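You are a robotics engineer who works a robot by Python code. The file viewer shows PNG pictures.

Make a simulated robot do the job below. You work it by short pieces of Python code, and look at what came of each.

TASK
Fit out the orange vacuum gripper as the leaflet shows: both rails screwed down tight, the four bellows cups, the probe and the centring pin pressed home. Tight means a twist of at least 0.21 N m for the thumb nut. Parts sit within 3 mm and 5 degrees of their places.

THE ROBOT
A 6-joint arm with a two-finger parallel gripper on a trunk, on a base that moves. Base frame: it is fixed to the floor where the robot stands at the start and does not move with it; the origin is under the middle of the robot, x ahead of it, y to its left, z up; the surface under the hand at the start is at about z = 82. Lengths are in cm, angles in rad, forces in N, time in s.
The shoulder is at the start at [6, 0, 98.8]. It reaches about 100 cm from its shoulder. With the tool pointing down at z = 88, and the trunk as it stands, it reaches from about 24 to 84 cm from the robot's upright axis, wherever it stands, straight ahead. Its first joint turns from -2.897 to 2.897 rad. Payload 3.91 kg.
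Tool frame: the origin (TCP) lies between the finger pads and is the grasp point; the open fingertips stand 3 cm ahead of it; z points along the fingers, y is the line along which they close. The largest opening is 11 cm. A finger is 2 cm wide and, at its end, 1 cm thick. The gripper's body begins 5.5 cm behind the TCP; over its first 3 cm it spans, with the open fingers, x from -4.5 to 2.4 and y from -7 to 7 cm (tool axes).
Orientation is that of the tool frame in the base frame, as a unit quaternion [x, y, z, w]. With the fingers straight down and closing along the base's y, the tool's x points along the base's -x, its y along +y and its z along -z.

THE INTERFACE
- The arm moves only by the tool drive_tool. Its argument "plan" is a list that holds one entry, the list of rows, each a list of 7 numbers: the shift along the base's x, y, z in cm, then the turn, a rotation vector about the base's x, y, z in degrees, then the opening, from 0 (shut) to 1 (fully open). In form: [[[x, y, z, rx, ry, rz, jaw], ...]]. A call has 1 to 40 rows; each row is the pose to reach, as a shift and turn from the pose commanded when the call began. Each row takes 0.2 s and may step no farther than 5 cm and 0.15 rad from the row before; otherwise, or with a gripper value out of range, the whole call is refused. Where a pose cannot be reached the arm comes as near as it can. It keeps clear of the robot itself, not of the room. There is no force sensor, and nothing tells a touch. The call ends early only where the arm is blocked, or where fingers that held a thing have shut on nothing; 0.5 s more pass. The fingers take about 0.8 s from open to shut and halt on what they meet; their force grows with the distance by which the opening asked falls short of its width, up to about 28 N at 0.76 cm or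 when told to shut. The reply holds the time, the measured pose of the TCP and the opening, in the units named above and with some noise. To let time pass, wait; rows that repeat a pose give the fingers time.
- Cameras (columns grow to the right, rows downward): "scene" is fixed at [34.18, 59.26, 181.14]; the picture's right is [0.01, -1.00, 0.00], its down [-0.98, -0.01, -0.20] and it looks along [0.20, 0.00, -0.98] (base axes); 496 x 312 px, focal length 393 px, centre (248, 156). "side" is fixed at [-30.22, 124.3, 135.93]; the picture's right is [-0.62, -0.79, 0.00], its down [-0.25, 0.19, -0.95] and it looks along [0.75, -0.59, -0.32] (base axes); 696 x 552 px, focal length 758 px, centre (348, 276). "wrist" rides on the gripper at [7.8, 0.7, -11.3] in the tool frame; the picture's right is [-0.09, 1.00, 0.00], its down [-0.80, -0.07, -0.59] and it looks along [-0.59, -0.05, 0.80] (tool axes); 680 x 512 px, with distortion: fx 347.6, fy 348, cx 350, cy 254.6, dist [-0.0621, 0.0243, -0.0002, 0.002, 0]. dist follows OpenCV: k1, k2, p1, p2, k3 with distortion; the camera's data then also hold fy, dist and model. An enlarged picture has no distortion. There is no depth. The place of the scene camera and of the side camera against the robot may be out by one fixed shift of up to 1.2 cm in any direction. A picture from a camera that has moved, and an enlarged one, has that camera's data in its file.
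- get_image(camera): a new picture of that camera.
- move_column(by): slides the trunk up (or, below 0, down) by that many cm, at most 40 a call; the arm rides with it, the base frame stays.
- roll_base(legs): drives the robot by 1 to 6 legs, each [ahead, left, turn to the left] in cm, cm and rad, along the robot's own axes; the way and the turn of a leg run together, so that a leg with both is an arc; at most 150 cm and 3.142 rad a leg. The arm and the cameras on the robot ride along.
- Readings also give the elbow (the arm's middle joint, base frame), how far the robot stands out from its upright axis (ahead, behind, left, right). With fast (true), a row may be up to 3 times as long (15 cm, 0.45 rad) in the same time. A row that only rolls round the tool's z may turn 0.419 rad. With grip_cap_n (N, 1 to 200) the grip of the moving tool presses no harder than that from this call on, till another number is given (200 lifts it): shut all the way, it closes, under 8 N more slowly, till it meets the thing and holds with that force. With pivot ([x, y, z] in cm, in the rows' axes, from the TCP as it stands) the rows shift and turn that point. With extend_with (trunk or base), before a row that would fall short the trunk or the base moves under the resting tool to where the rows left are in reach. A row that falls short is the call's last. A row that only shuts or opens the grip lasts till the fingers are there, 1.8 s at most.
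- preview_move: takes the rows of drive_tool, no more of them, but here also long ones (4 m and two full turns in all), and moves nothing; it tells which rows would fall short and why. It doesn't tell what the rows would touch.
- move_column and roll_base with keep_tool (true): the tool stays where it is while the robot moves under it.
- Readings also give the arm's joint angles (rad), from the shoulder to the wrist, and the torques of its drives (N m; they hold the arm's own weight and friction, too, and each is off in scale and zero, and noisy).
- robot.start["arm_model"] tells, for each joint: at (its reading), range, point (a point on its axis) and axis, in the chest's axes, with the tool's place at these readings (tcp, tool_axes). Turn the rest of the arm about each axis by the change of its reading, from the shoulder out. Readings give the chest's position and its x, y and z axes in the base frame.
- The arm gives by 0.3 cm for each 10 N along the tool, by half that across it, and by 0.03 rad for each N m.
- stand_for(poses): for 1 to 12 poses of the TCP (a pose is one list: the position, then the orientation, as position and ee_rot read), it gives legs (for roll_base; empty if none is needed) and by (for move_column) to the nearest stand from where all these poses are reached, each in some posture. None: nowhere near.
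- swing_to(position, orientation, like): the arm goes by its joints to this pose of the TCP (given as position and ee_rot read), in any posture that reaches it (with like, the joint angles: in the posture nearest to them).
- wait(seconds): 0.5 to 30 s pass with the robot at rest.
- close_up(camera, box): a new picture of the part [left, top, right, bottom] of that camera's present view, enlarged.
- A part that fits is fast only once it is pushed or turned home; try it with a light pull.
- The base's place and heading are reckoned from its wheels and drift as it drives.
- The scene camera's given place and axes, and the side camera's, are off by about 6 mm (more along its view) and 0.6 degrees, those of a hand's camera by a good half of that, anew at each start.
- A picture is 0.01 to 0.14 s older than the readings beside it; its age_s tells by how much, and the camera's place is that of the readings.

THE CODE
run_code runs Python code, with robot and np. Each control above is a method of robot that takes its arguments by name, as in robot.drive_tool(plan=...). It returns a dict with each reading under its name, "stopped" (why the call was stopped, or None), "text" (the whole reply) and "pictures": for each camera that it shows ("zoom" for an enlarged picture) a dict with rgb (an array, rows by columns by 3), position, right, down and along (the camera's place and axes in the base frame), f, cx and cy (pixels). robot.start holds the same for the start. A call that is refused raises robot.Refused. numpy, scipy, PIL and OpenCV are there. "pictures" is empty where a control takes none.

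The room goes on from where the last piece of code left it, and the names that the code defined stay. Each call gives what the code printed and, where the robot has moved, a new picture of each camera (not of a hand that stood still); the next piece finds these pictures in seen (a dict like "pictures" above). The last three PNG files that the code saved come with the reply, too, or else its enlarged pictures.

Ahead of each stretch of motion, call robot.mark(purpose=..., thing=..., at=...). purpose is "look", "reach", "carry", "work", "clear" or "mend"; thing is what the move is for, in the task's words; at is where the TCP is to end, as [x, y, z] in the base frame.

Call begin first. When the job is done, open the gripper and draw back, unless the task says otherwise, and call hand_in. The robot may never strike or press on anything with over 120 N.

Request:
begin()

```text
The code runs in /workdir/runs/start0.
time_s: 0.0
position: [48.31, 18.68, 115.94]
ee_rot: [0.0, 1.0, 0.001, 0.0]
opening: 11.0
joint angles: [-0.557, 0.342, 0.0, 1.22, 0.0, 1.58, 0.557]
joint torques: [0.43, -14.24, 0.28, -8.27, -0.96, 0.01, -0.15]
elbow: [14.15, 5.16, 140.78]
trunk travel left (down, up): [-40.3, 13.7]
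robot x, y, heading: [0.11, -0.32, 0.001]
stands out: [53.3, 28.0, 29.0, 28.0]
chest position: [0.03, 0.07, 98.84]
chest axes: [[1.0, 0.0, -0.0007], [0.0, 1.0, -0.0006], [0.0007, 0.0006, 1.0]]
at 0 s; pictures: scene, wrist, side
```

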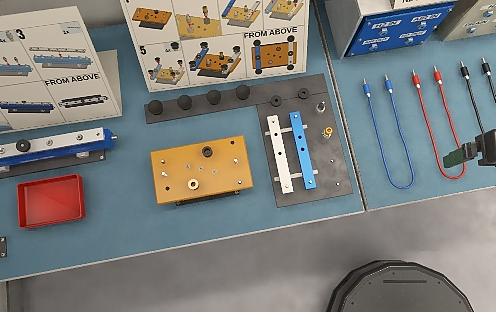

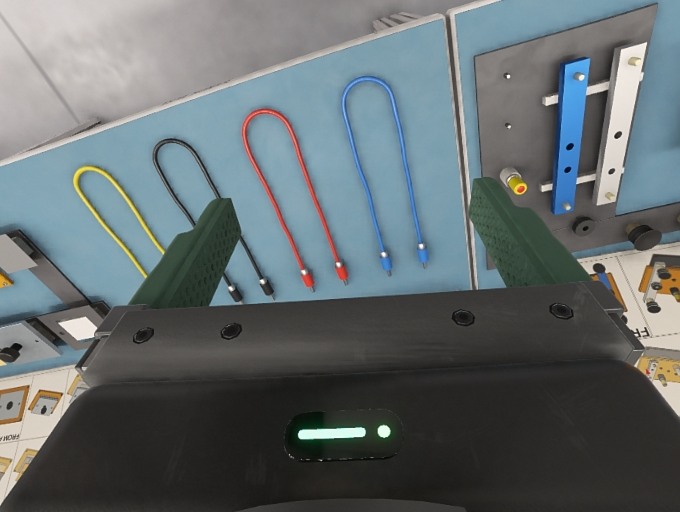

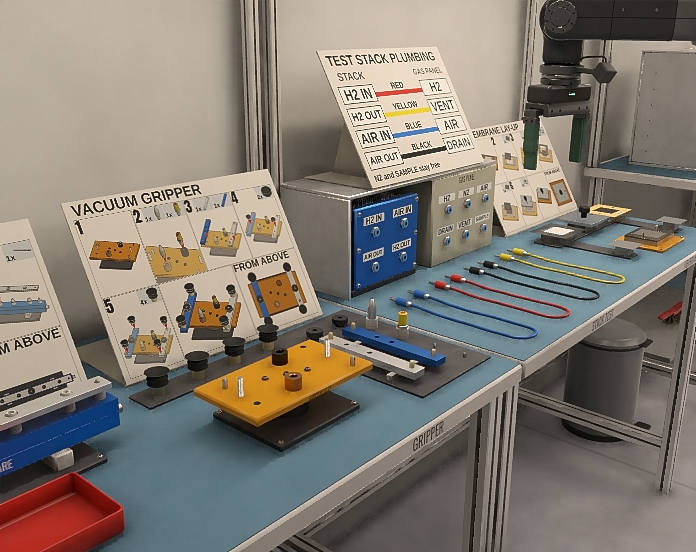

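```python
from PIL import Image
import os
print(robot.start.keys())
print(robot.start['arm_model'])
def cu(cam, box, name):
    r = robot.close_up(camera=cam, box=box)
    p = r['pictures']['zoom']
    Image.fromarray(np.asarray(p['rgb']).astype('uint8')).save(name)
    print(name, p['rgb'].shape, {k:v for k,v in p.items() if k!='rgb'})
    return p
z1=cu('side',[55,165,325,390],'a.png')
z2=cu('side',[60,180,200,300],'b.png')
z3=cu('side',[175,170,315,290],'c.png')
```

```text
dict_keys(['stopped', 'text', 'time_s', 'position', 'ee_rot', 'opening', 'joint angles', 'joint torques', 'elbow', 'trunk travel left (down, up)', 'robot x, y, heading', 'stands out', 'chest position', 'chest axes', 'pictures', 'arm_model'])
{'at': [-0.55746, 0.34191, 0.0, 1.21946, 0.0, 1.5804, 0.55746], 'range': [[-2.86234, 2.86234], [-1.46608, 2.05949], [0.0, 0.0], [0.03491, 2.6529], [-2.86234, 2.86234], [-2.00713, 2.00713], [-3.00197, 3.00197]], 'point': [[5.95, -0.05, -17.98], [5.94, -0.06, 0.02], [9.6, 2.22, 12.17], [14.15, 5.04, 42.21], [23.96, 11.16, 37.33], [48.18, 18.59, 37.58], [48.19, 18.59, 30.58]], 'axis': [[0.0007, 0.0006, -1.0], [-0.529, 0.8486, 0.0002], [0.0, 0.0, 0.0], [-0.529, 0.8486, 0.0002], [0.8486, 0.529, 0.0103], [-0.529, 0.8486, 0.0001], [0.0006, 0.0005, -1.0]], 'slides': [False, False, False, False, False, False, False], 'tcp': [48.19, 18.6, 17.08], 'tool_axes': [[-1.0, 0.0, -0.0006], [0.0, 1.0, 0.0005], [0.0006, 0.0005, -1.0]]}
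a.png (552, 696, 3) {'position': array([-30.22, 124.3 , 135.93]), 'right': array([-0.6189, -0.7855,  0.    ]), 'down': array([-0.2474,  0.1949, -0.9491]), 'along': array([ 0.7455, -0.5874, -0.315 ]), 'f': 1860.4, 'cx': 735.6, 'cy': 272.3, 'age_s': 0.083}
b.png (552, 696, 3) {'position': array([-30.22, 124.3 , 135.93]), 'right': array([-0.6189, -0.7855,  0.    ]), 'down': array([-0.2474,  0.1949, -0.9491]), 'along': array([ 0.7455, -0.5874, -0.315 ]), 'f': 3488.2, 'cx': 1350.8, 'cy': 441.6, 'age_s': 0.083}
c.png (552, 696, 3) {'position': array([-30.22, 124.3 , 135.93]), 'right': array([-0.6189, -0.7855,  0.    ]), 'down': array([-0.2474,  0.1949, -0.9491]), 'along': array([ 0.7455, -0.5874, -0.315 ]), 'f': 3488.2, 'cx': 821.8, 'cy': 487.6, 'age_s': 0.083}
at 0 s; pictures: a.png, b.png, c.png
```

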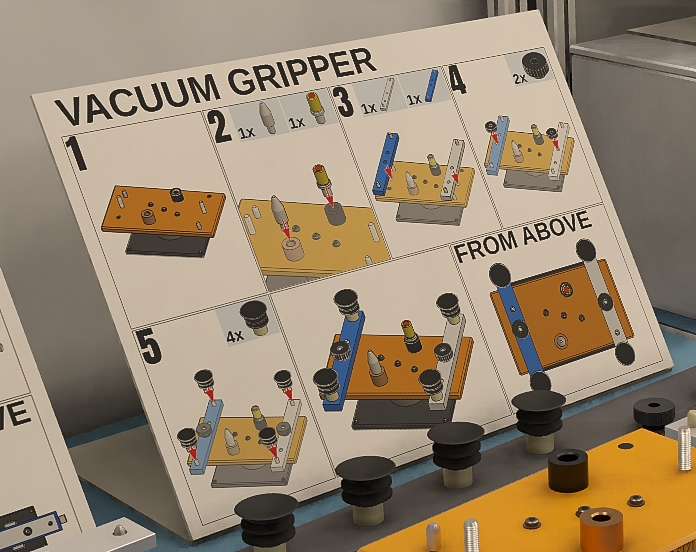

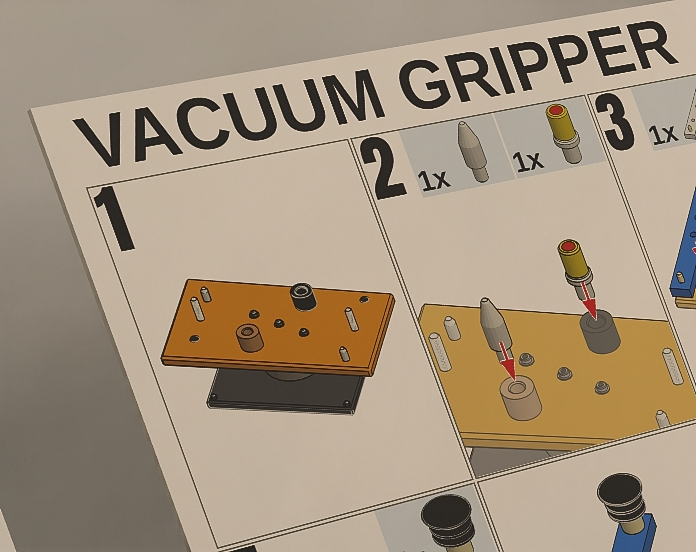

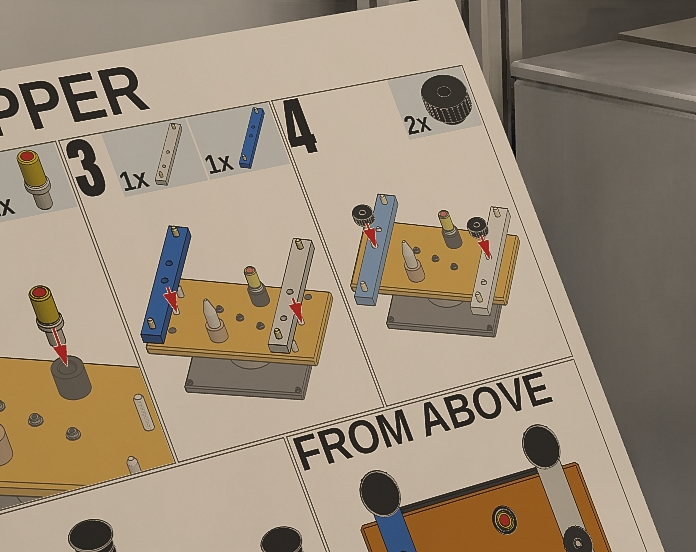

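```python
z1=cu('side',[100,275,216,367],'a.png')
z2=cu('side',[160,260,276,352],'b.png')
z3=cu('side',[215,240,331,332],'c.png')
```

```text
a.png (552, 696, 3) {'position': array([-30.22, 124.3 , 135.93]), 'right': array([-0.6189, -0.7855,  0.    ]), 'down': array([-0.2474,  0.1949, -0.9491]), 'along': array([ 0.7455, -0.5874, -0.315 ]), 'f': 4549.8, 'cx': 1488.0, 'cy': 6.0, 'age_s': 0.083}
b.png (552, 696, 3) {'position': array([-30.22, 124.3 , 135.93]), 'right': array([-0.6189, -0.7855,  0.    ]), 'down': array([-0.2474,  0.1949, -0.9491]), 'along': array([ 0.7455, -0.5874, -0.315 ]), 'f': 4549.8, 'cx': 1128.0, 'cy': 96.0, 'age_s': 0.083}
c.png (552, 696, 3) {'position': array([-30.22, 124.3 , 135.93]), 'right': array([-0.6189, -0.7855,  0.    ]), 'down': array([-0.2474,  0.1949, -0.9491]), 'along': array([ 0.7455, -0.5874, -0.315 ]), 'f': 4549.8, 'cx': 798.0, 'cy': 216.0, 'age_s': 0.083}
at 0 s; pictures: a.png, b.png, c.png
```

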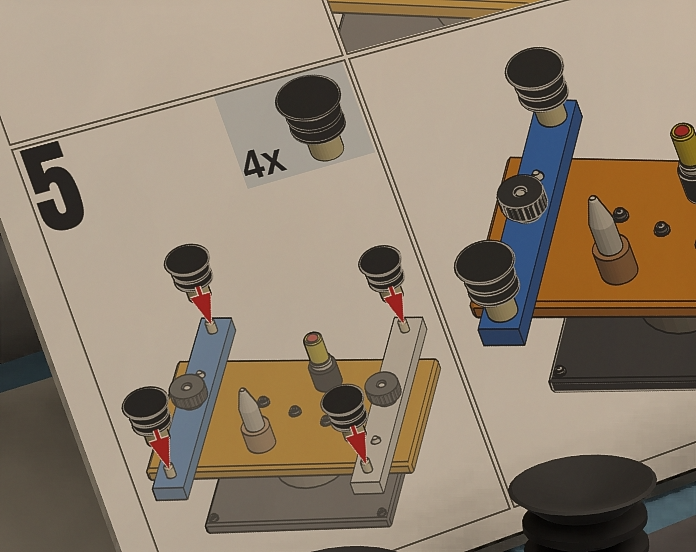

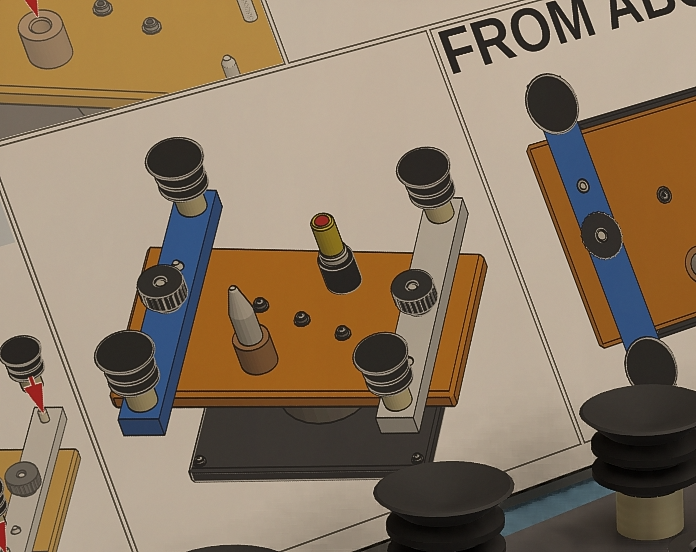

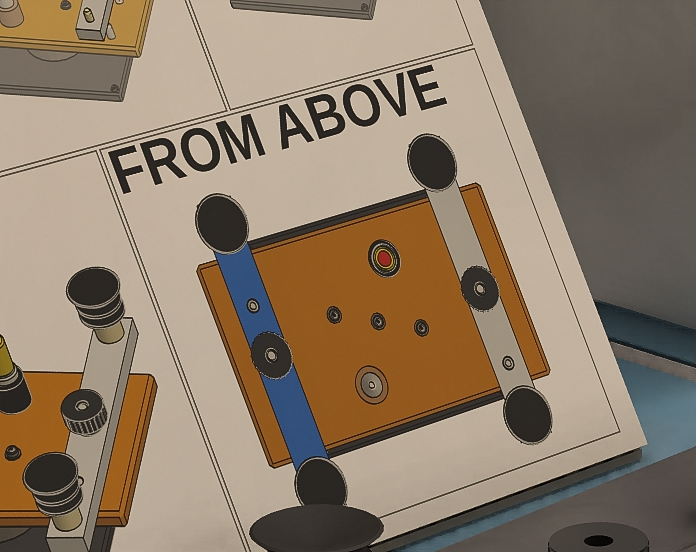

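```python
z1=cu('scene',[140,125,270,210],'a.png')
z2=cu('scene',[240,85,370,210],'b.png')
z3=cu('scene',[140,0,320,100],'c.png')
```

```text
a.png (312, 496, 3) {'position': array([ 34.18,  59.26, 181.14]), 'right': array([ 0.0119, -0.9999,  0.    ]), 'down': array([-0.979 , -0.0117, -0.2033]), 'along': array([ 0.2033,  0.0024, -0.9791]), 'f': 1441.7, 'cx': 405.8, 'cy': 113.8, 'age_s': 0.065}
b.png (312, 496, 3) {'position': array([ 34.18,  59.26, 181.14]), 'right': array([ 0.0119, -0.9999,  0.    ]), 'down': array([-0.979 , -0.0117, -0.2033]), 'along': array([ 0.2033,  0.0024, -0.9791]), 'f': 980.4, 'cx': 105.7, 'cy': 177.2, 'age_s': 0.065}
c.png (312, 496, 3) {'position': array([ 34.18,  59.26, 181.14]), 'right': array([ 0.0119, -0.9999,  0.    ]), 'down': array([-0.979 , -0.0117, -0.2033]), 'along': array([ 0.2033,  0.0024, -0.9791]), 'f': 1082.3, 'cx': 297.6, 'cy': 429.9, 'age_s': 0.065}
at 0 s; pictures: a.png, b.png, c.png
```

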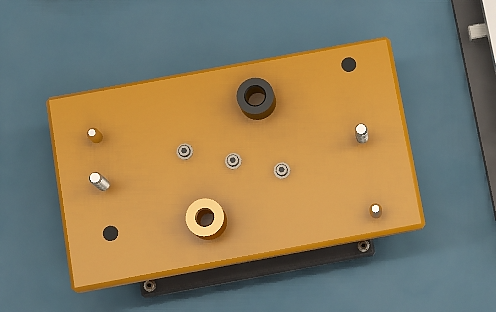

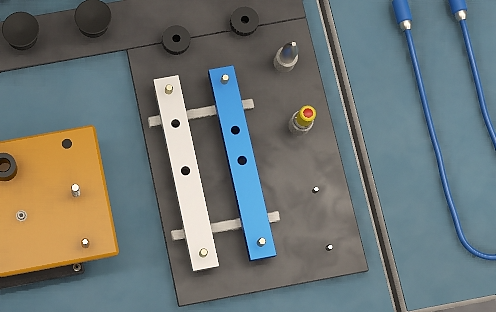

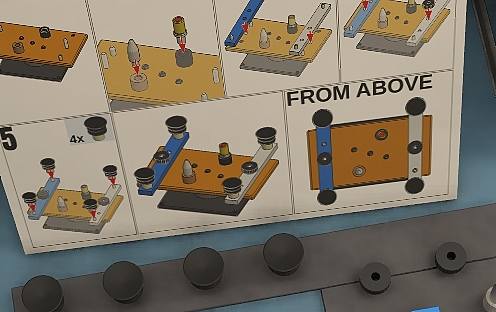

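```python
z1=cu('side',[185,320,385,455],'a.png')
z2=cu('side',[300,285,470,405],'b.png')
z3=cu('side',[125,305,305,415],'c.png')
```

```text
a.png (552, 696, 3) {'position': array([-30.22, 124.3 , 135.93]), 'right': array([-0.6189, -0.7855,  0.    ]), 'down': array([-0.2474,  0.1949, -0.9491]), 'along': array([ 0.7455, -0.5874, -0.315 ]), 'f': 2638.9, 'cx': 567.2, 'cy': -112.0, 'age_s': 0.083}
b.png (552, 696, 3) {'position': array([-30.22, 124.3 , 135.93]), 'right': array([-0.6189, -0.7855,  0.    ]), 'down': array([-0.2474,  0.1949, -0.9491]), 'along': array([ 0.7455, -0.5874, -0.315 ]), 'f': 3104.6, 'cx': 196.5, 'cy': -6.5, 'age_s': 0.083}
c.png (552, 696, 3) {'position': array([-30.22, 124.3 , 135.93]), 'right': array([-0.6189, -0.7855,  0.    ]), 'down': array([-0.2474,  0.1949, -0.9491]), 'along': array([ 0.7455, -0.5874, -0.315 ]), 'f': 2932.1, 'cx': 862.3, 'cy': -48.8, 'age_s': 0.083}
at 0 s; pictures: a.png, b.png, c.png
```

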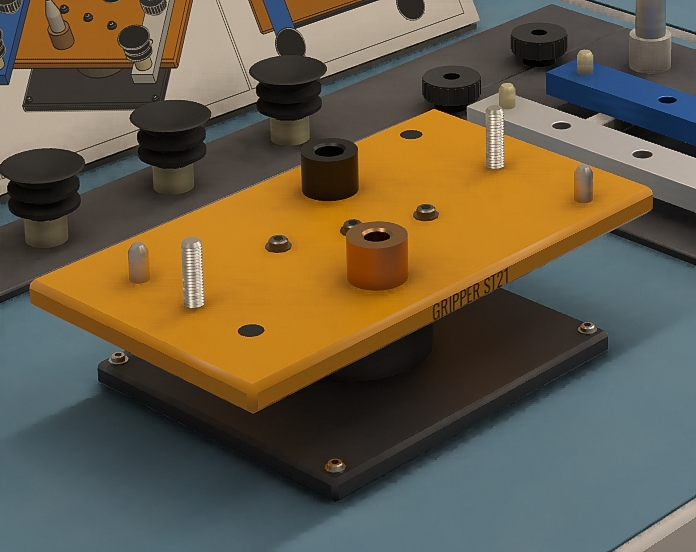

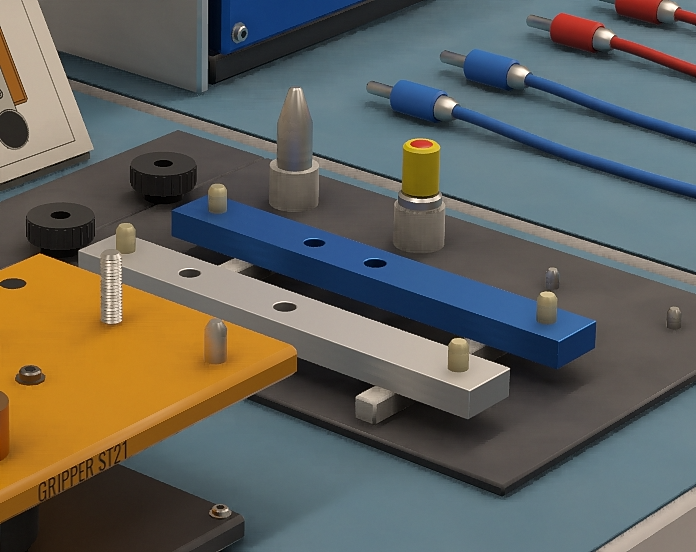

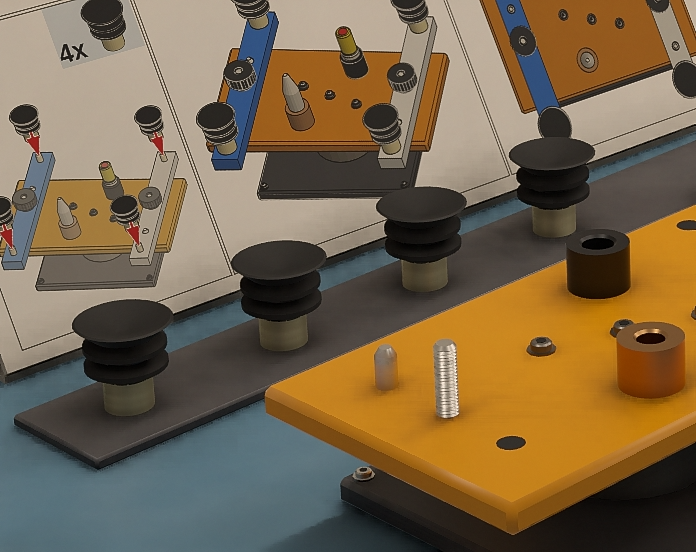

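```python
import cv2
from scipy.spatial.transform import Rotation as Rot
from scipy.optimize import least_squares
def mosaic(cam, box, s=6):
    W,H = {'scene':(496,312),'side':(696,552),'wrist':(680,512)}[cam]
    base = robot.get_image(camera=cam)['pictures'][cam]
    w,h=W/s,H/s
    f=base['f']*s; cx=(base['cx']-box[0])*s; cy=(base['cy']-box[1])*s
    OW,OH=int((box[2]-box[0])*s),int((box[3]-box[1])*s)
    acc=np.zeros((OH,OW,3)); n=np.zeros((OH,OW,1))
    xs=np.linspace(box[0],max(box[0],box[2]-w),max(1,int(np.ceil((box[2]-box[0])/(w*0.95)))))
    ys=np.linspace(box[1],max(box[1],box[3]-h),max(1,int(np.ceil((box[3]-box[1])/(h*0.95)))))
    for x in xs:
        for y in ys:
            p=robot.close_up(camera=cam,box=[int(x),int(y),int(np.ceil(x+w)),int(np.ceil(y+h))])['pictures']['zoom']
            k=f/p['f']
            M=np.array([[k,0,cx-0.5-k*(p['cx']-0.5)],[0,k,cy-0.5-k*(p['cy']-0.5)]])
            im=cv2.warpAffine(np.asarray(p['rgb']).astype('float32'),M,(OW,OH))
            m=cv2.warpAffine(np.ones(p['rgb'].shape[:2],'float32'),M,(OW,OH))
            acc+=im; n[...,0]+=m
    out=dict(base); out.update(rgb=(acc/np.maximum(n,1e-3)).clip(0,255).astype('uint8'),f=f,cx=cx,cy=cy)
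    out.pop('dist',None); out.pop('fy',None)
    return out
def save(p,name): Image.fromarray(np.asarray(p['rgb'] if isinstance(p,dict) else p).astype('uint8')).save(name)
print({k:v for k,v in robot.start['pictures']['wrist'].items() if k!='rgb'})
S0=mosaic('scene',[135,70,365,215]); save(S0,'S0.png')
D0=mosaic('side',[120,285,500,455]); save(D0,'D0.png')
print(S0['rgb'].shape,D0['rgb'].shape, os.getcwd())
```

```text
{'position': array([ 40.36,  19.58, 127.09]), 'right': array([ 0.0895,  0.996 , -0.0019]), 'down': array([ 0.801 , -0.0708,  0.5945]), 'along': array([ 0.5919, -0.0547, -0.8041]), 'f': 347.6, 'cx': 350.0, 'cy': 254.6, 'fy': 348.0, 'dist': array([-0.0621,  0.0243, -0.0002,  0.002 ,  0.    ]), 'model': 'radial', 'age_s': 0.055}
(870, 1380, 3) (1020, 2280, 3) /workdir/runs/start0
at 0 s; pictures: S0.png
```

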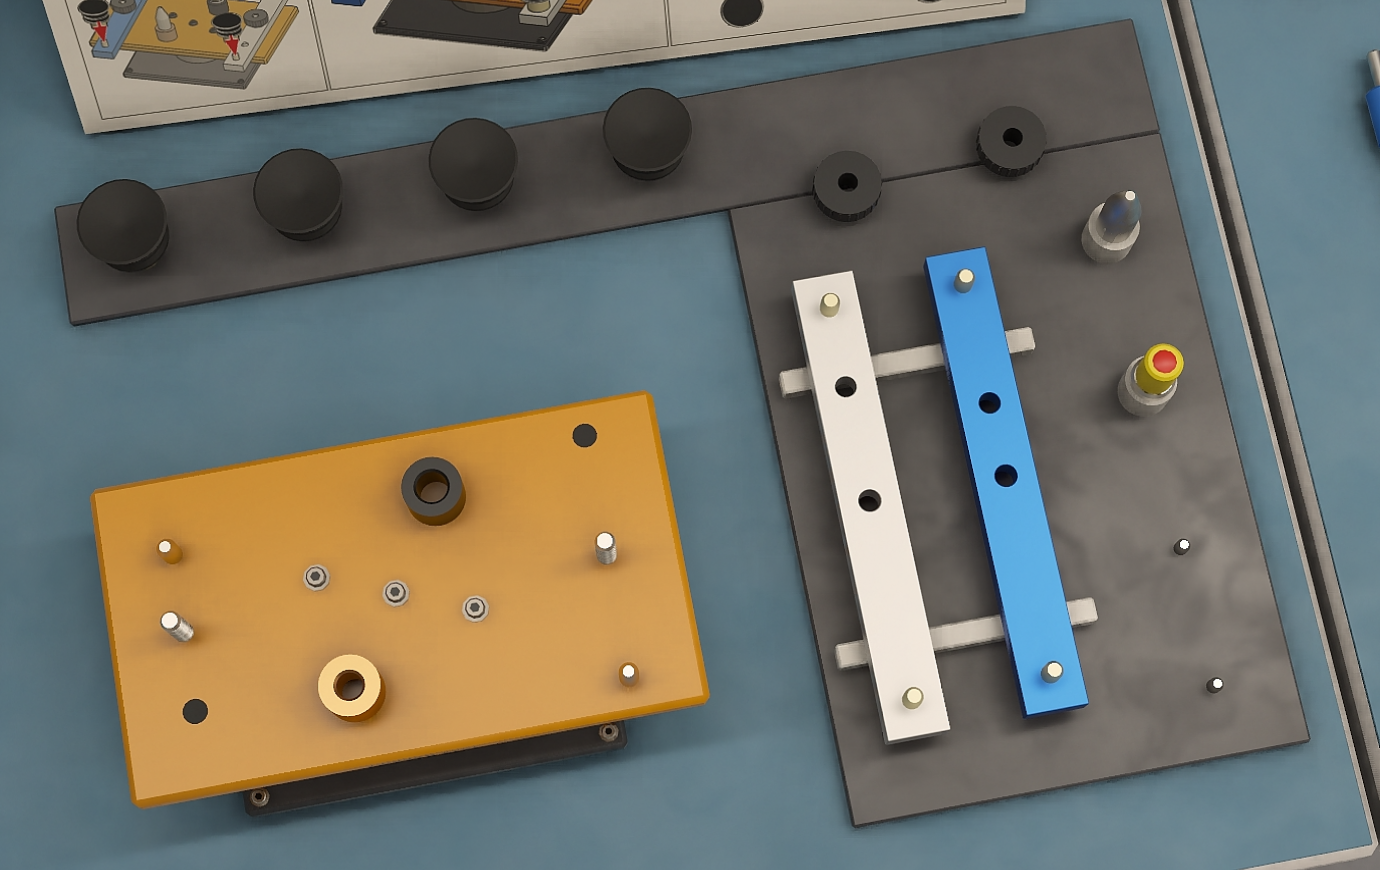

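```python
def crop(p,x0,y0,x1,y1,s=1):
    q=dict(p); im=np.asarray(p['rgb'])[y0:y1,x0:x1].astype('uint8')
    if s!=1: im=cv2.resize(im,None,fx=s,fy=s,interpolation=cv2.INTER_CUBIC)
    q.update(rgb=im,f=p['f']*s,cx=(p['cx']-x0)*s,cy=(p['cy']-y0)*s); return q
Da=crop(D0,0,120,1200,1020); Db=crop(D0,1080,0,2280,900)
save(Da,'a.png'); save(Db,'b.png')
W0=mosaic('wrist',[440,0,680,280],4); save(W0,'c.png')
```

```text
at 0 s; pictures: a.png, b.png, c.png
```

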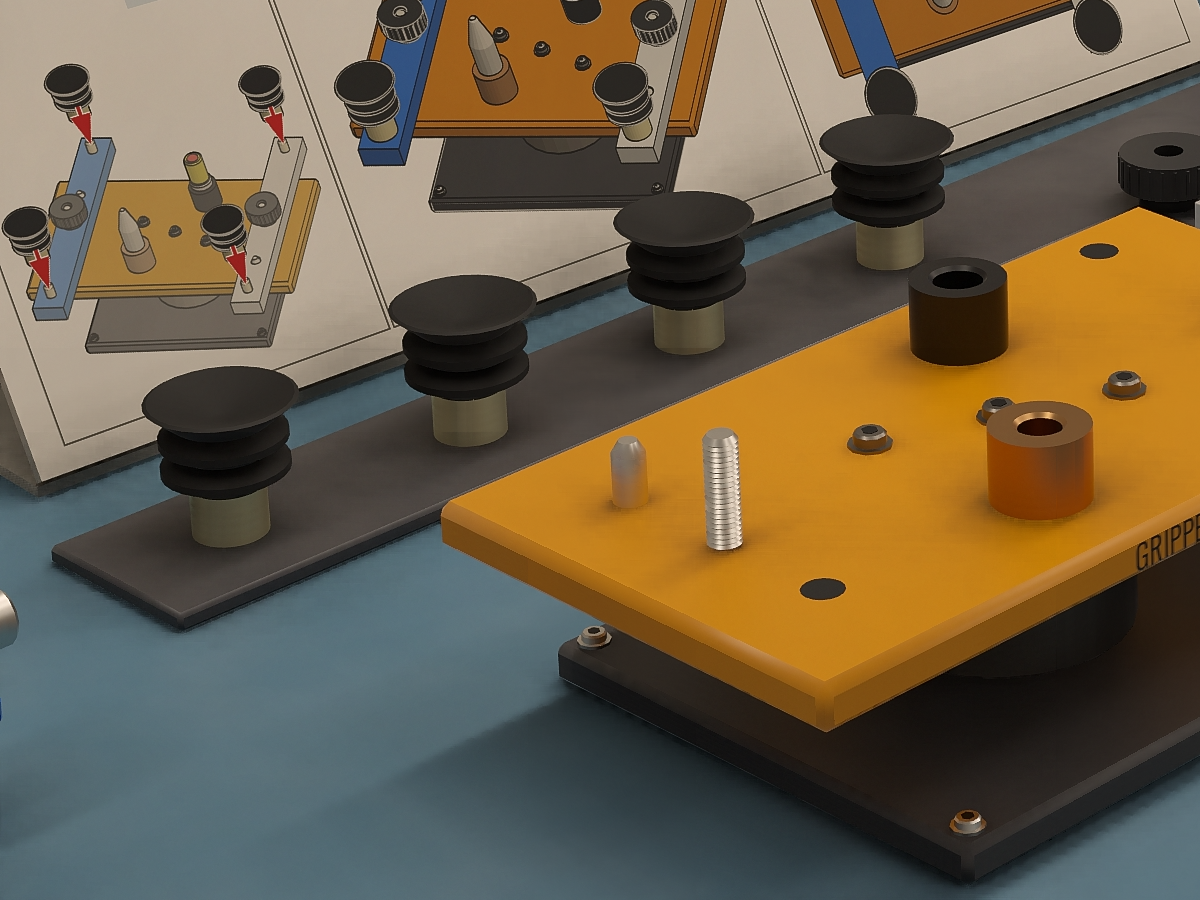

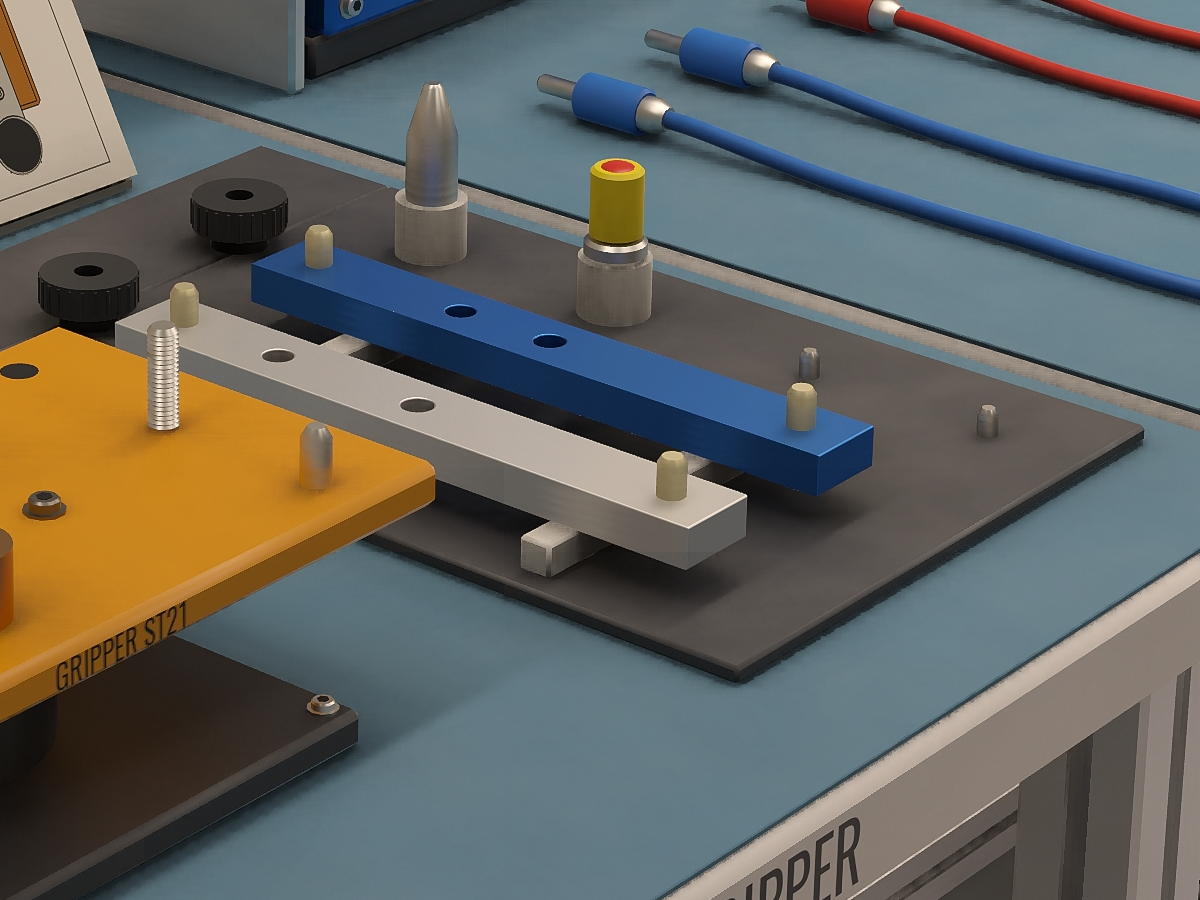

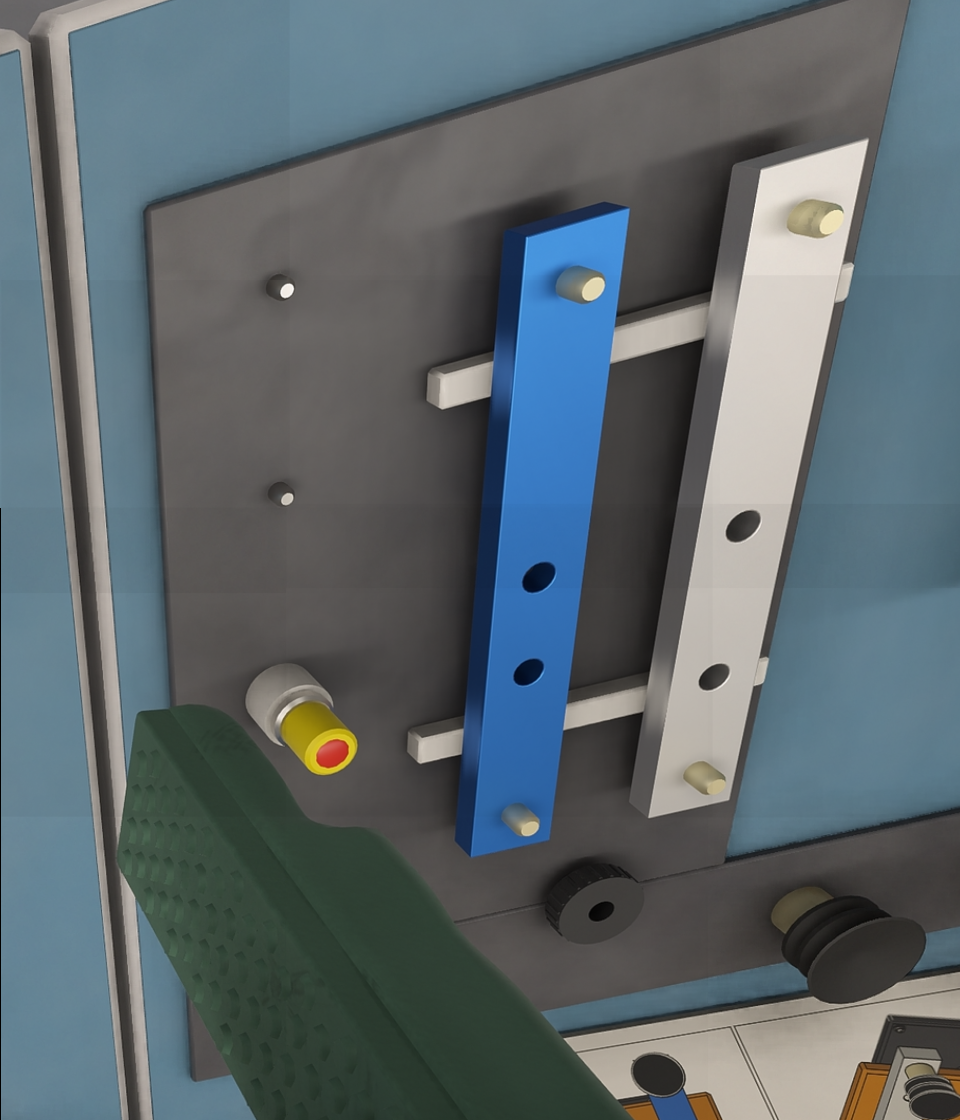

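```python
np.set_printoptions(precision=3,suppress=True,linewidth=160)
def ray(p,u,v):
    d=np.array(p['along'])+np.array(p['right'])*(u-p['cx'])/p['f']+np.array(p['down'])*(v-p['cy'])/p['f']
    return np.array(p['position'],float), d/np.linalg.norm(d)
def proj(p,X):
    d=np.asarray(X,float)-p['position']; z=d@p['along']
    return np.stack([p['cx']+p['f']*(d@p['right'])/z, p['cy']+p['f']*(d@p['down'])/z],-1)
def atz(p,u,v,z):
    o,d=ray(p,u,v); return o+d*(z-o[2])/d[2]
def tri(obs):
    A=np.zeros((3,3)); b=np.zeros(3); rs=[ray(*o) for o in obs]
    for o,d in rs:
        M=np.eye(3)-np.outer(d,d); A+=M; b+=M@o
    X=np.linalg.solve(A,b)
    return X,[round(float(np.linalg.norm(np.cross(X-o,d))),3) for o,d in rs]
sc=dict(bushK=(432,486),bushB=(349,685),studL=(169,621),dowL=(165,547),studR=(605,541),dowR=(628,671),dotL=(195,711),dotR=(584.5,435.5),
 cup1=(122,221),cup2=(298,190),cup3=(473,160),cup4=(647,129),nut1=(848,182),nut2=(1012,137),pin=(1130,195),probe=(1164,361),
 wD=(846,386),wC=(870,500),bD=(989.5,402.5),bC=(1006,475),wB1=(830,301),wB2=(913,697),bB1=(966,277),bB2=(1054,670),peg1=(1184,544),peg2=(1217,684),
 scr1=(316,577),scr2=(395,592),scr3=(474.5,607.5))
sa=dict(bushK=(959,276),bushB=(1040,423),studL=(720,434),dowL=(628,440),dotL=(822,589),dotR=(1099,251),cup1=(220,400),cup2=(464,305),cup3=(684,219),cup4=(887,140),scr1=(869.5,429.5),scr2=(998,402),scr3=(1124,376))
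sb=dict(nut1=(88.5,270.5),nut2=(239,194.5),pin=(432,84),probe=(617,167),wD=(278,355.5),wC=(417.5,405),bD=(460,311),bC=(549.5,341),wB1=(184,286),wB2=(672,456),bB1=(319,228.5),bB2=(802,387),peg1=(810,350),peg2=(988,408),studR=(162.5,325),dowR=(316,425))
sd={k:(v[0],v[1]+120) for k,v in sa.items()}; sd.update({k:(v[0]+1080,v[1]) for k,v in sb.items()})
w0=dict(probe=(332,753),peg1=(287,498),peg2=(287,290),bC=(539,577),bD=(528.5,672),wC=(743,526),wD=(714,677),bB2=(592,289),bB1=(528,827),wB2=(830,222),wB1=(714,785),nut1=(601,911),cup4=(867,960))
P0={}
for k in sc:
    X,r=tri([(S0,*sc[k]),(D0,*sd[k])]); P0[k]=X
    print(k,X,r, (atz(W0,*w0[k],X[2])-X) if k in w0 else '')
sp=robot.start['pictures']['scene']
print('edge',atz(sp,0,280,82),atz(sp,363,211,82))
print('leaflet bottom',atz(S0,86,133,82),atz(S0,1025,14,82))
sdp=robot.start['pictures']['side']
print('plate corners',[atz(S0,u,v,P0['dotL'][2]) for u,v in [(91,491),(651,391),(709,699),(134,805)]])
```

```text
bushK [54.301 69.538 91.147] [0.538, 0.538] 
bushB [46.455 72.498 91.133] [0.575, 0.575] 
studL [48.697 79.37  92.047] [0.567, 0.567] 
dowL [51.803 79.954 90.878] [0.571, 0.571] 
studR [52.045 62.699 91.969] [0.55, 0.55] 
dowR [47.18  61.757 90.78 ] [0.558, 0.558] 
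dotL [45.6   78.766 89.378] [0.604, 0.604] 
dotR [56.851 63.686 89.344] [0.541, 0.541] 
cup1 [66.294 83.318 87.379] [0.559, 0.559] 
cup2 [67.731 75.989 87.376] [0.524, 0.524] 
cup3 [69.16  68.697 87.356] [0.529, 0.529] 
cup4 [70.616 61.379 87.337] [0.499, 0.499] [ 0.238 -2.214  0.   ]
nut1 [69.099 52.776 85.338] [0.507, 0.507] [ 0.289 -1.849  0.   ]
nut2 [71.19  45.694 85.351] [0.469, 0.469] 
pin [67.289 41.415 89.083] [0.45, 0.45] 
probe [60.511 40.049 88.173] [0.466, 0.466] [ 0.336 -1.211  0.   ]
wD [59.958 52.931 85.842] [0.526, 0.526] [ 0.531 -1.618  0.   ]
wC [55.118 51.955 85.805] [0.542, 0.542] [ 0.649 -1.477  0.   ]
bD [59.321 46.932 85.824] [0.518, 0.518] [ 0.496 -1.408  0.   ]
bC [56.239 46.289 85.79 ] [0.521, 0.521] [ 0.552 -1.292  0.   ]
wB1 [63.287 53.661 86.993] [0.514, 0.514] [ 0.394 -1.904  0.   ]
wB2 [46.83  50.364 86.883] [0.57, 0.57] [ 0.886 -1.379  0.   ]
bB1 [64.402 47.974 86.961] [0.503, 0.503] [ 0.329 -1.654  0.   ]
bB2 [47.983 44.646 86.85 ] [0.545, 0.545] [ 0.768 -1.137  0.   ]
peg1 [53.687 38.68  84.374] [0.509, 0.509] [ 0.548 -1.004  0.   ]
peg2 [47.844 37.518 84.333] [0.548, 0.548] [ 0.708 -0.862  0.   ]
scr1 [50.913 74.194 89.76 ] [0.599, 0.599] 
scr2 [50.351 71.044 89.747] [0.587, 0.587] 
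scr3 [49.771 67.881 89.717] [0.573, 0.573] 
edge [ 23.417 119.128  82.   ] [41.039 30.531 82.   ]
leaflet bottom [71.843 86.031 82.   ] [77.995 44.182 82.   ]
plate corners [array([53.972, 82.889, 89.378]), array([58.353, 60.632, 89.378]), array([45.934, 58.185, 89.378]), array([41.538, 80.442, 89.378])]
at 0 s; pictures: none, as the robot has not moved
```

```python
import time
t=time.time()
for i in range(4):
    r=robot.get_image(camera='wrist'); print({k:v for k,v in r.items() if k not in('pictures',)}, r['pictures']['wrist']['position'], r['pictures']['wrist']['along'])
print(time.time()-t)
TH=np.radians(11.3)
U=np.array([np.cos(TH),np.sin(TH),0]); V=np.array([-np.sin(TH),np.cos(TH),0]); Z=np.array([0,0,1.])
for k,X in P0.items(): print(k, np.array([X@U,X@V,X[2]]))
def Rdown(yaw): return Rot.from_euler('z',yaw)*Rot.from_quat([0,1,0,0])
q=Rdown(TH).as_quat().tolist()
print(robot.stand_for(poses=[list(map(float,P0[k]+[0,0,2]))+q for k in ['cup1','cup4','nut2','pin','probe','wC','dotL','dowR']])['text'])
```

```text
{'stopped': None, 'text': 'taken', 'taken': ''} [ 40.36  19.58 127.09] [ 0.592 -0.055 -0.804]
{'stopped': None, 'text': 'taken', 'taken': ''} [ 40.36  19.58 127.09] [ 0.592 -0.055 -0.804]
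{'stopped': None, 'text': 'taken', 'taken': ''} [ 40.36  19.58 127.09] [ 0.592 -0.055 -0.804]
{'stopped': None, 'text': 'taken', 'taken': ''} [ 40.36  19.58 127.09] [ 0.592 -0.055 -0.804]
1.7878715991973877
bushK [66.874 57.55  91.147]
bushB [59.761 61.99  91.133]
studL [63.305 68.29  92.047]
dowL [66.465 68.254 90.878]
studR [63.322 51.286 91.969]
dowR [58.367 51.315 90.78 ]
dotL [60.15  68.304 89.378]
dotR [68.228 51.312 89.344]
cup1 [81.335 68.713 87.379]
cup2 [81.308 61.244 87.376]
cup3 [81.28  53.813 87.356]
cup4 [81.274 46.352 87.337]
nut1 [78.101 38.213 85.338]
nut2 [78.763 30.859 85.351]
pin [74.099 27.428 89.083]
probe [67.186 27.416 88.173]
wD [69.168 40.156 85.842]
wC [64.23  40.148 85.805]
bD [67.367 34.398 85.824]
bC [64.219 34.372 85.79 ]
wB1 [72.575 40.22  86.993]
wB2 [55.791 40.211 86.883]
bB1 [72.554 34.425 86.961]
bB2 [55.801 34.378 86.85 ]
peg1 [60.225 27.41  84.374]
peg2 [54.268 27.416 84.333]
scr1 [64.464 62.78  89.76 ]
scr2 [63.296 59.8   89.747]
scr3 [62.107 56.813 89.717]
legs: [[15.0, 45.0, 0.0]]
by: 0.0
at 0 s; pictures: scene, wrist, side
```

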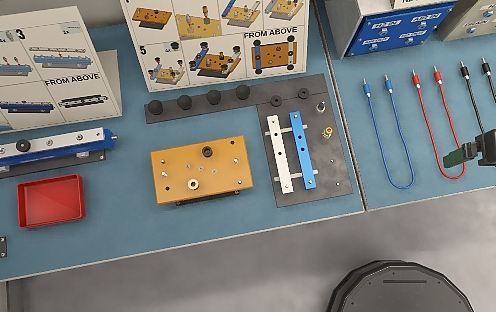

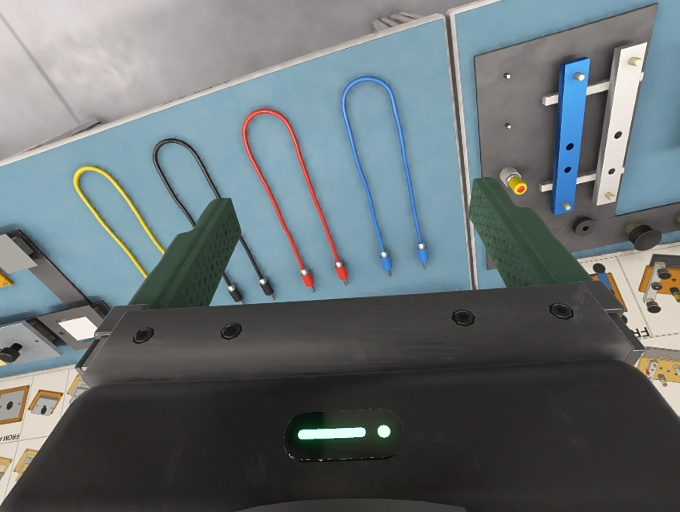

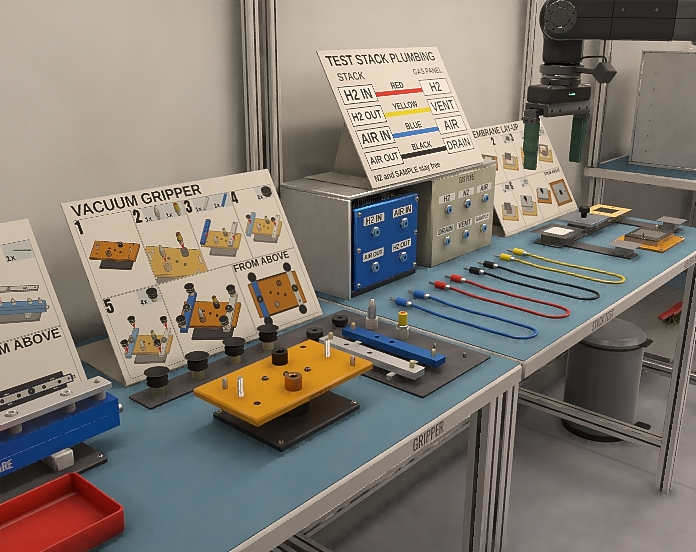

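```python
F0=mosaic('wrist',[110,150,620,330],3); save(F0,'a.png')
G0=mosaic('side',[505,50,630,180],6); save(G0,'b.png')
H0=mosaic('scene',[413,120,496,180],6); save(H0,'c.png')
FL0=mosaic('wrist',[120,185,260,315],6); FR0=mosaic('wrist',[455,165,605,300],6)
```

```text
at 0 s; pictures: a.png, b.png, c.png
```

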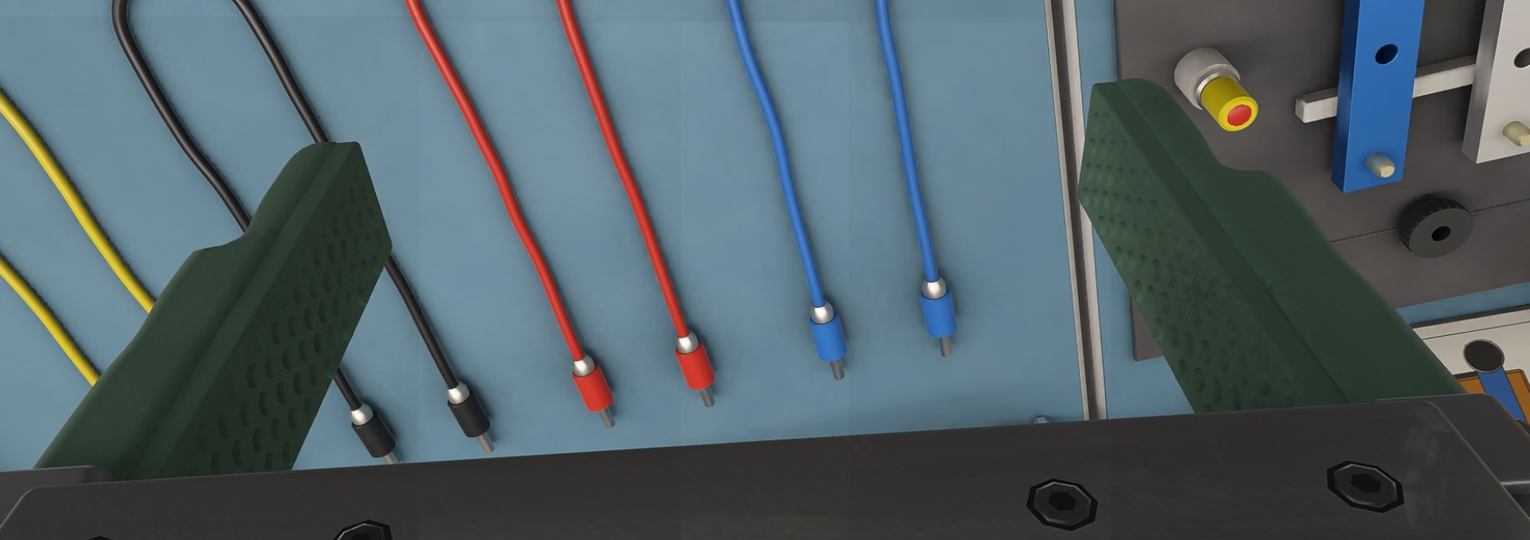

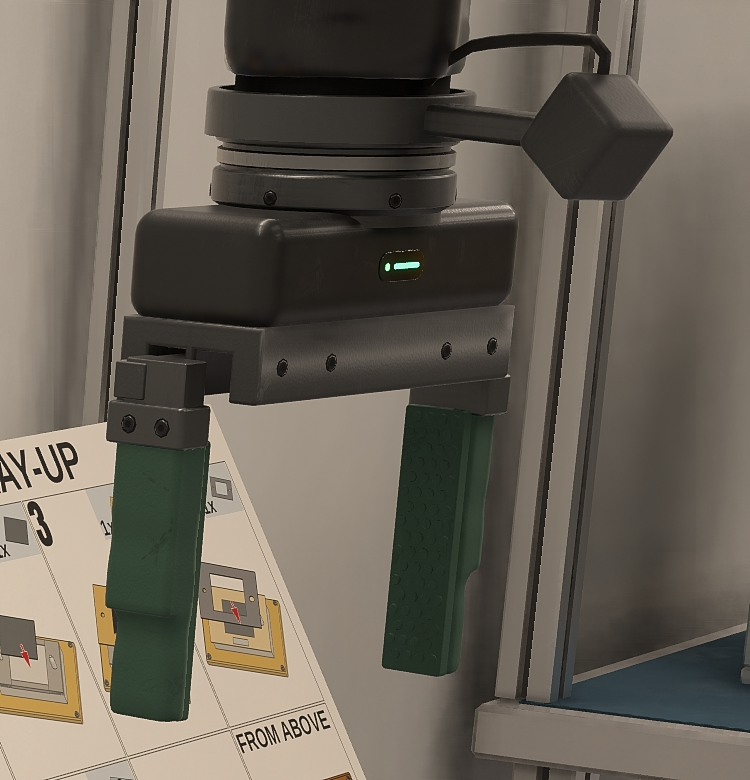

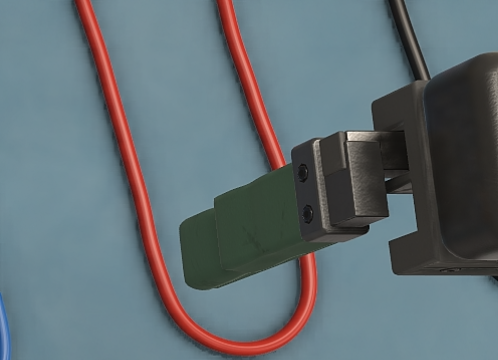

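```python
save(FL0,'a.png'); save(FR0,'b.png')
st=robot.start
Rt=Rot.from_quat(st['ee_rot']).as_matrix(); w=st['pictures']['wrist']
print(st['position'],st['ee_rot'],st['joint angles'])
Rc_nom=Rt.T@np.stack([w['right'],w['down'],w['along']],1); tc_nom=Rt.T@(w['position']-np.array(st['position']))
print(Rc_nom,tc_nom)
def intool(p,Rc,tc):
    q=dict(p); q.update(position=tc,right=Rc[:,0],down=Rc[:,1],along=Rc[:,2]); return q
q=intool(F0,Rc_nom,np.array([7.8,0.7,-11.3]))
for uv in [(358,142),(392,247),(1093,84),(1078,195)]:
    print(atz(q,*uv,3.0))
```

```text
[48.31, 18.68, 115.94] [0.0, 1.0, 0.001, 0.0] [-0.557, 0.342, 0.0, 1.22, 0.0, 1.58, 0.557]
[[-0.089 -0.801 -0.592]
 [ 0.996 -0.07  -0.056]
 [ 0.004 -0.595  0.804]] [  7.95    0.922 -11.148]
[ 0.99  -5.502  3.   ]
[-0.915 -5.51   3.   ]
[0.968 5.515 3.   ]
[-0.903  5.508  3.   ]
at 0 s; pictures: a.png, b.png
```

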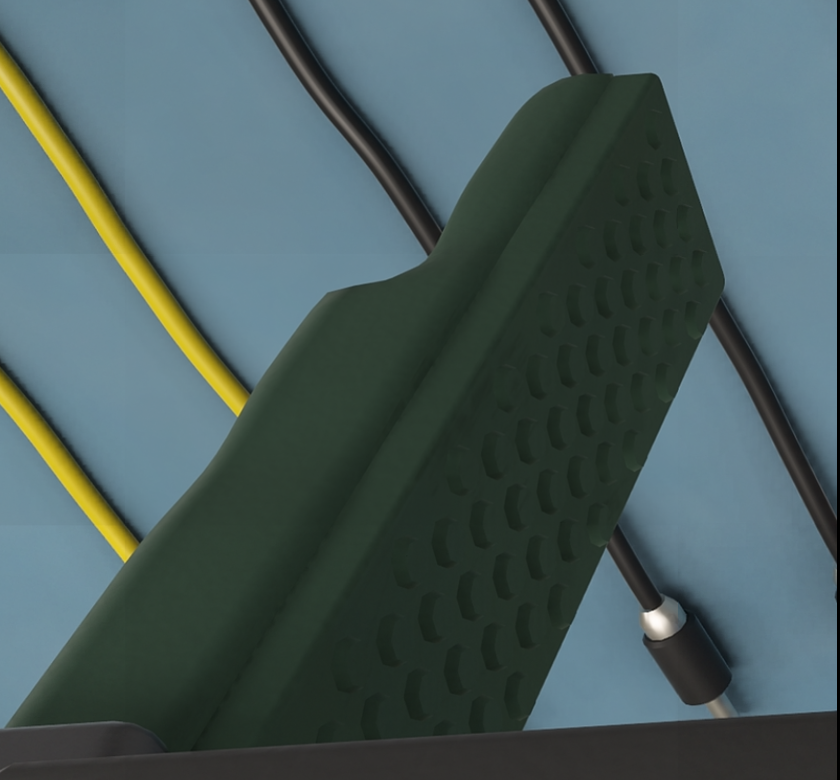

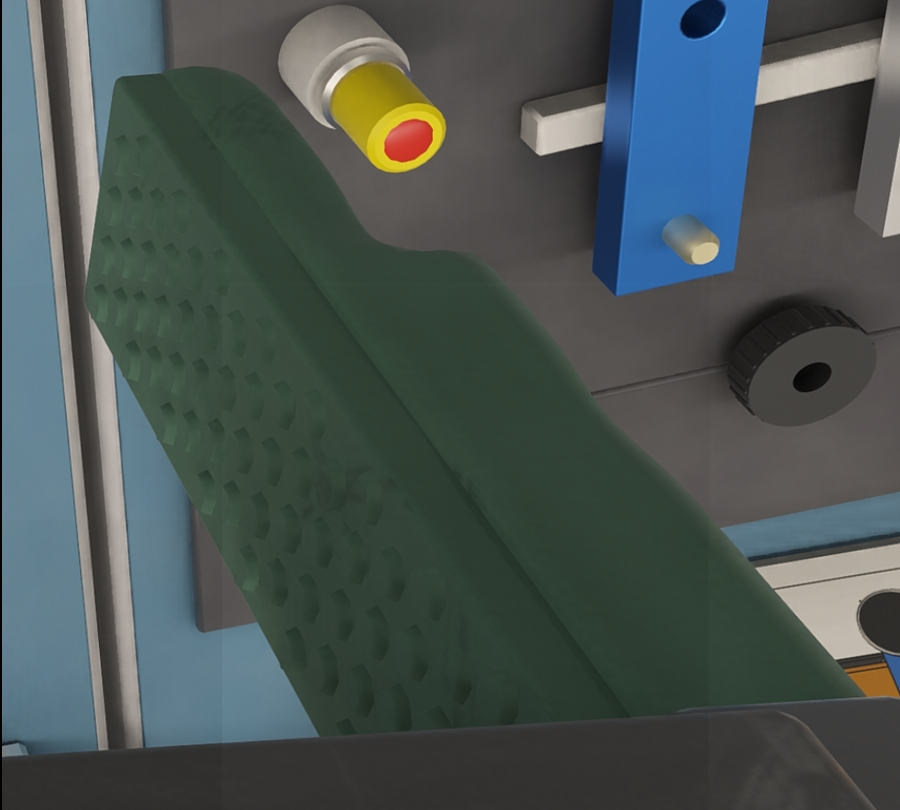

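```python
LOG=[]
def B(u,v,z): return u*U+v*V+z*Z
def uvz(X): X=np.asarray(X); return np.array([X@U,X@V,X[2]])
def mark(p,t,at): robot.mark(purpose=p,thing=t,at=[float(x) for x in at])
mark('reach','centring pin',B(59.3,64.7,116))
r=robot.roll_base(legs=[[6.4,46.9,0.197]]); LOG.append(r); print(r['text'])
print({k:v for k,v in r.items() if k not in('pictures','text')})
print({k:v for k,v in r['pictures'].get('wrist',{}).items() if k!='rgb'})
```

```text
time_s: 3.1
position: [45.92, 73.82, 115.87]
ee_rot: [-0.093, 0.996, -0.001, 0.0]
opening: 11.0
joint angles: [-0.559, 0.342, 0.0, 1.22, 0.0, 1.58, 0.559]
joint torques: [0.07, -14.08, 0.37, -8.62, -0.99, -0.01, -0.2]
elbow: [15.26, 54.03, 141.0]
trunk travel left (down, up): [-40.3, 13.7]
robot x, y, heading: [2.1, 46.06, 0.188]
stands out: [53.3, 28.0, 29.0, 28.0]
chest position: [2.0, 46.43, 98.77]
chest axes: [[0.9825, 0.1862, -0.0007], [-0.1862, 0.9825, -0.0007], [0.0005, 0.0008, 1.0]]
{'stopped': None, 'time_s': 3.1, 'position': [45.92, 73.82, 115.87], 'ee_rot': [-0.093, 0.996, -0.001, 0.0], 'opening': 11.0, 'joint angles': [-0.559, 0.342, 0.0, 1.22, 0.0, 1.58, 0.559], 'joint torques': [0.07, -14.08, 0.37, -8.62, -0.99, -0.01, -0.2], 'elbow': [15.26, 54.03, 141.0], 'trunk travel left (down, up)': [-40.3, 13.7], 'robot x, y, heading': [2.1, 46.06, 0.188], 'stands out': [53.3, 28.0, 29.0, 28.0], 'chest position': [2.0, 46.43, 98.77], 'chest axes': [[0.9825, 0.1862, -0.0007], [-0.1862, 0.9825, -0.0007], [0.0005, 0.0008, 1.0]]}
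{}
at 3 s; pictures: scene, wrist, side
```

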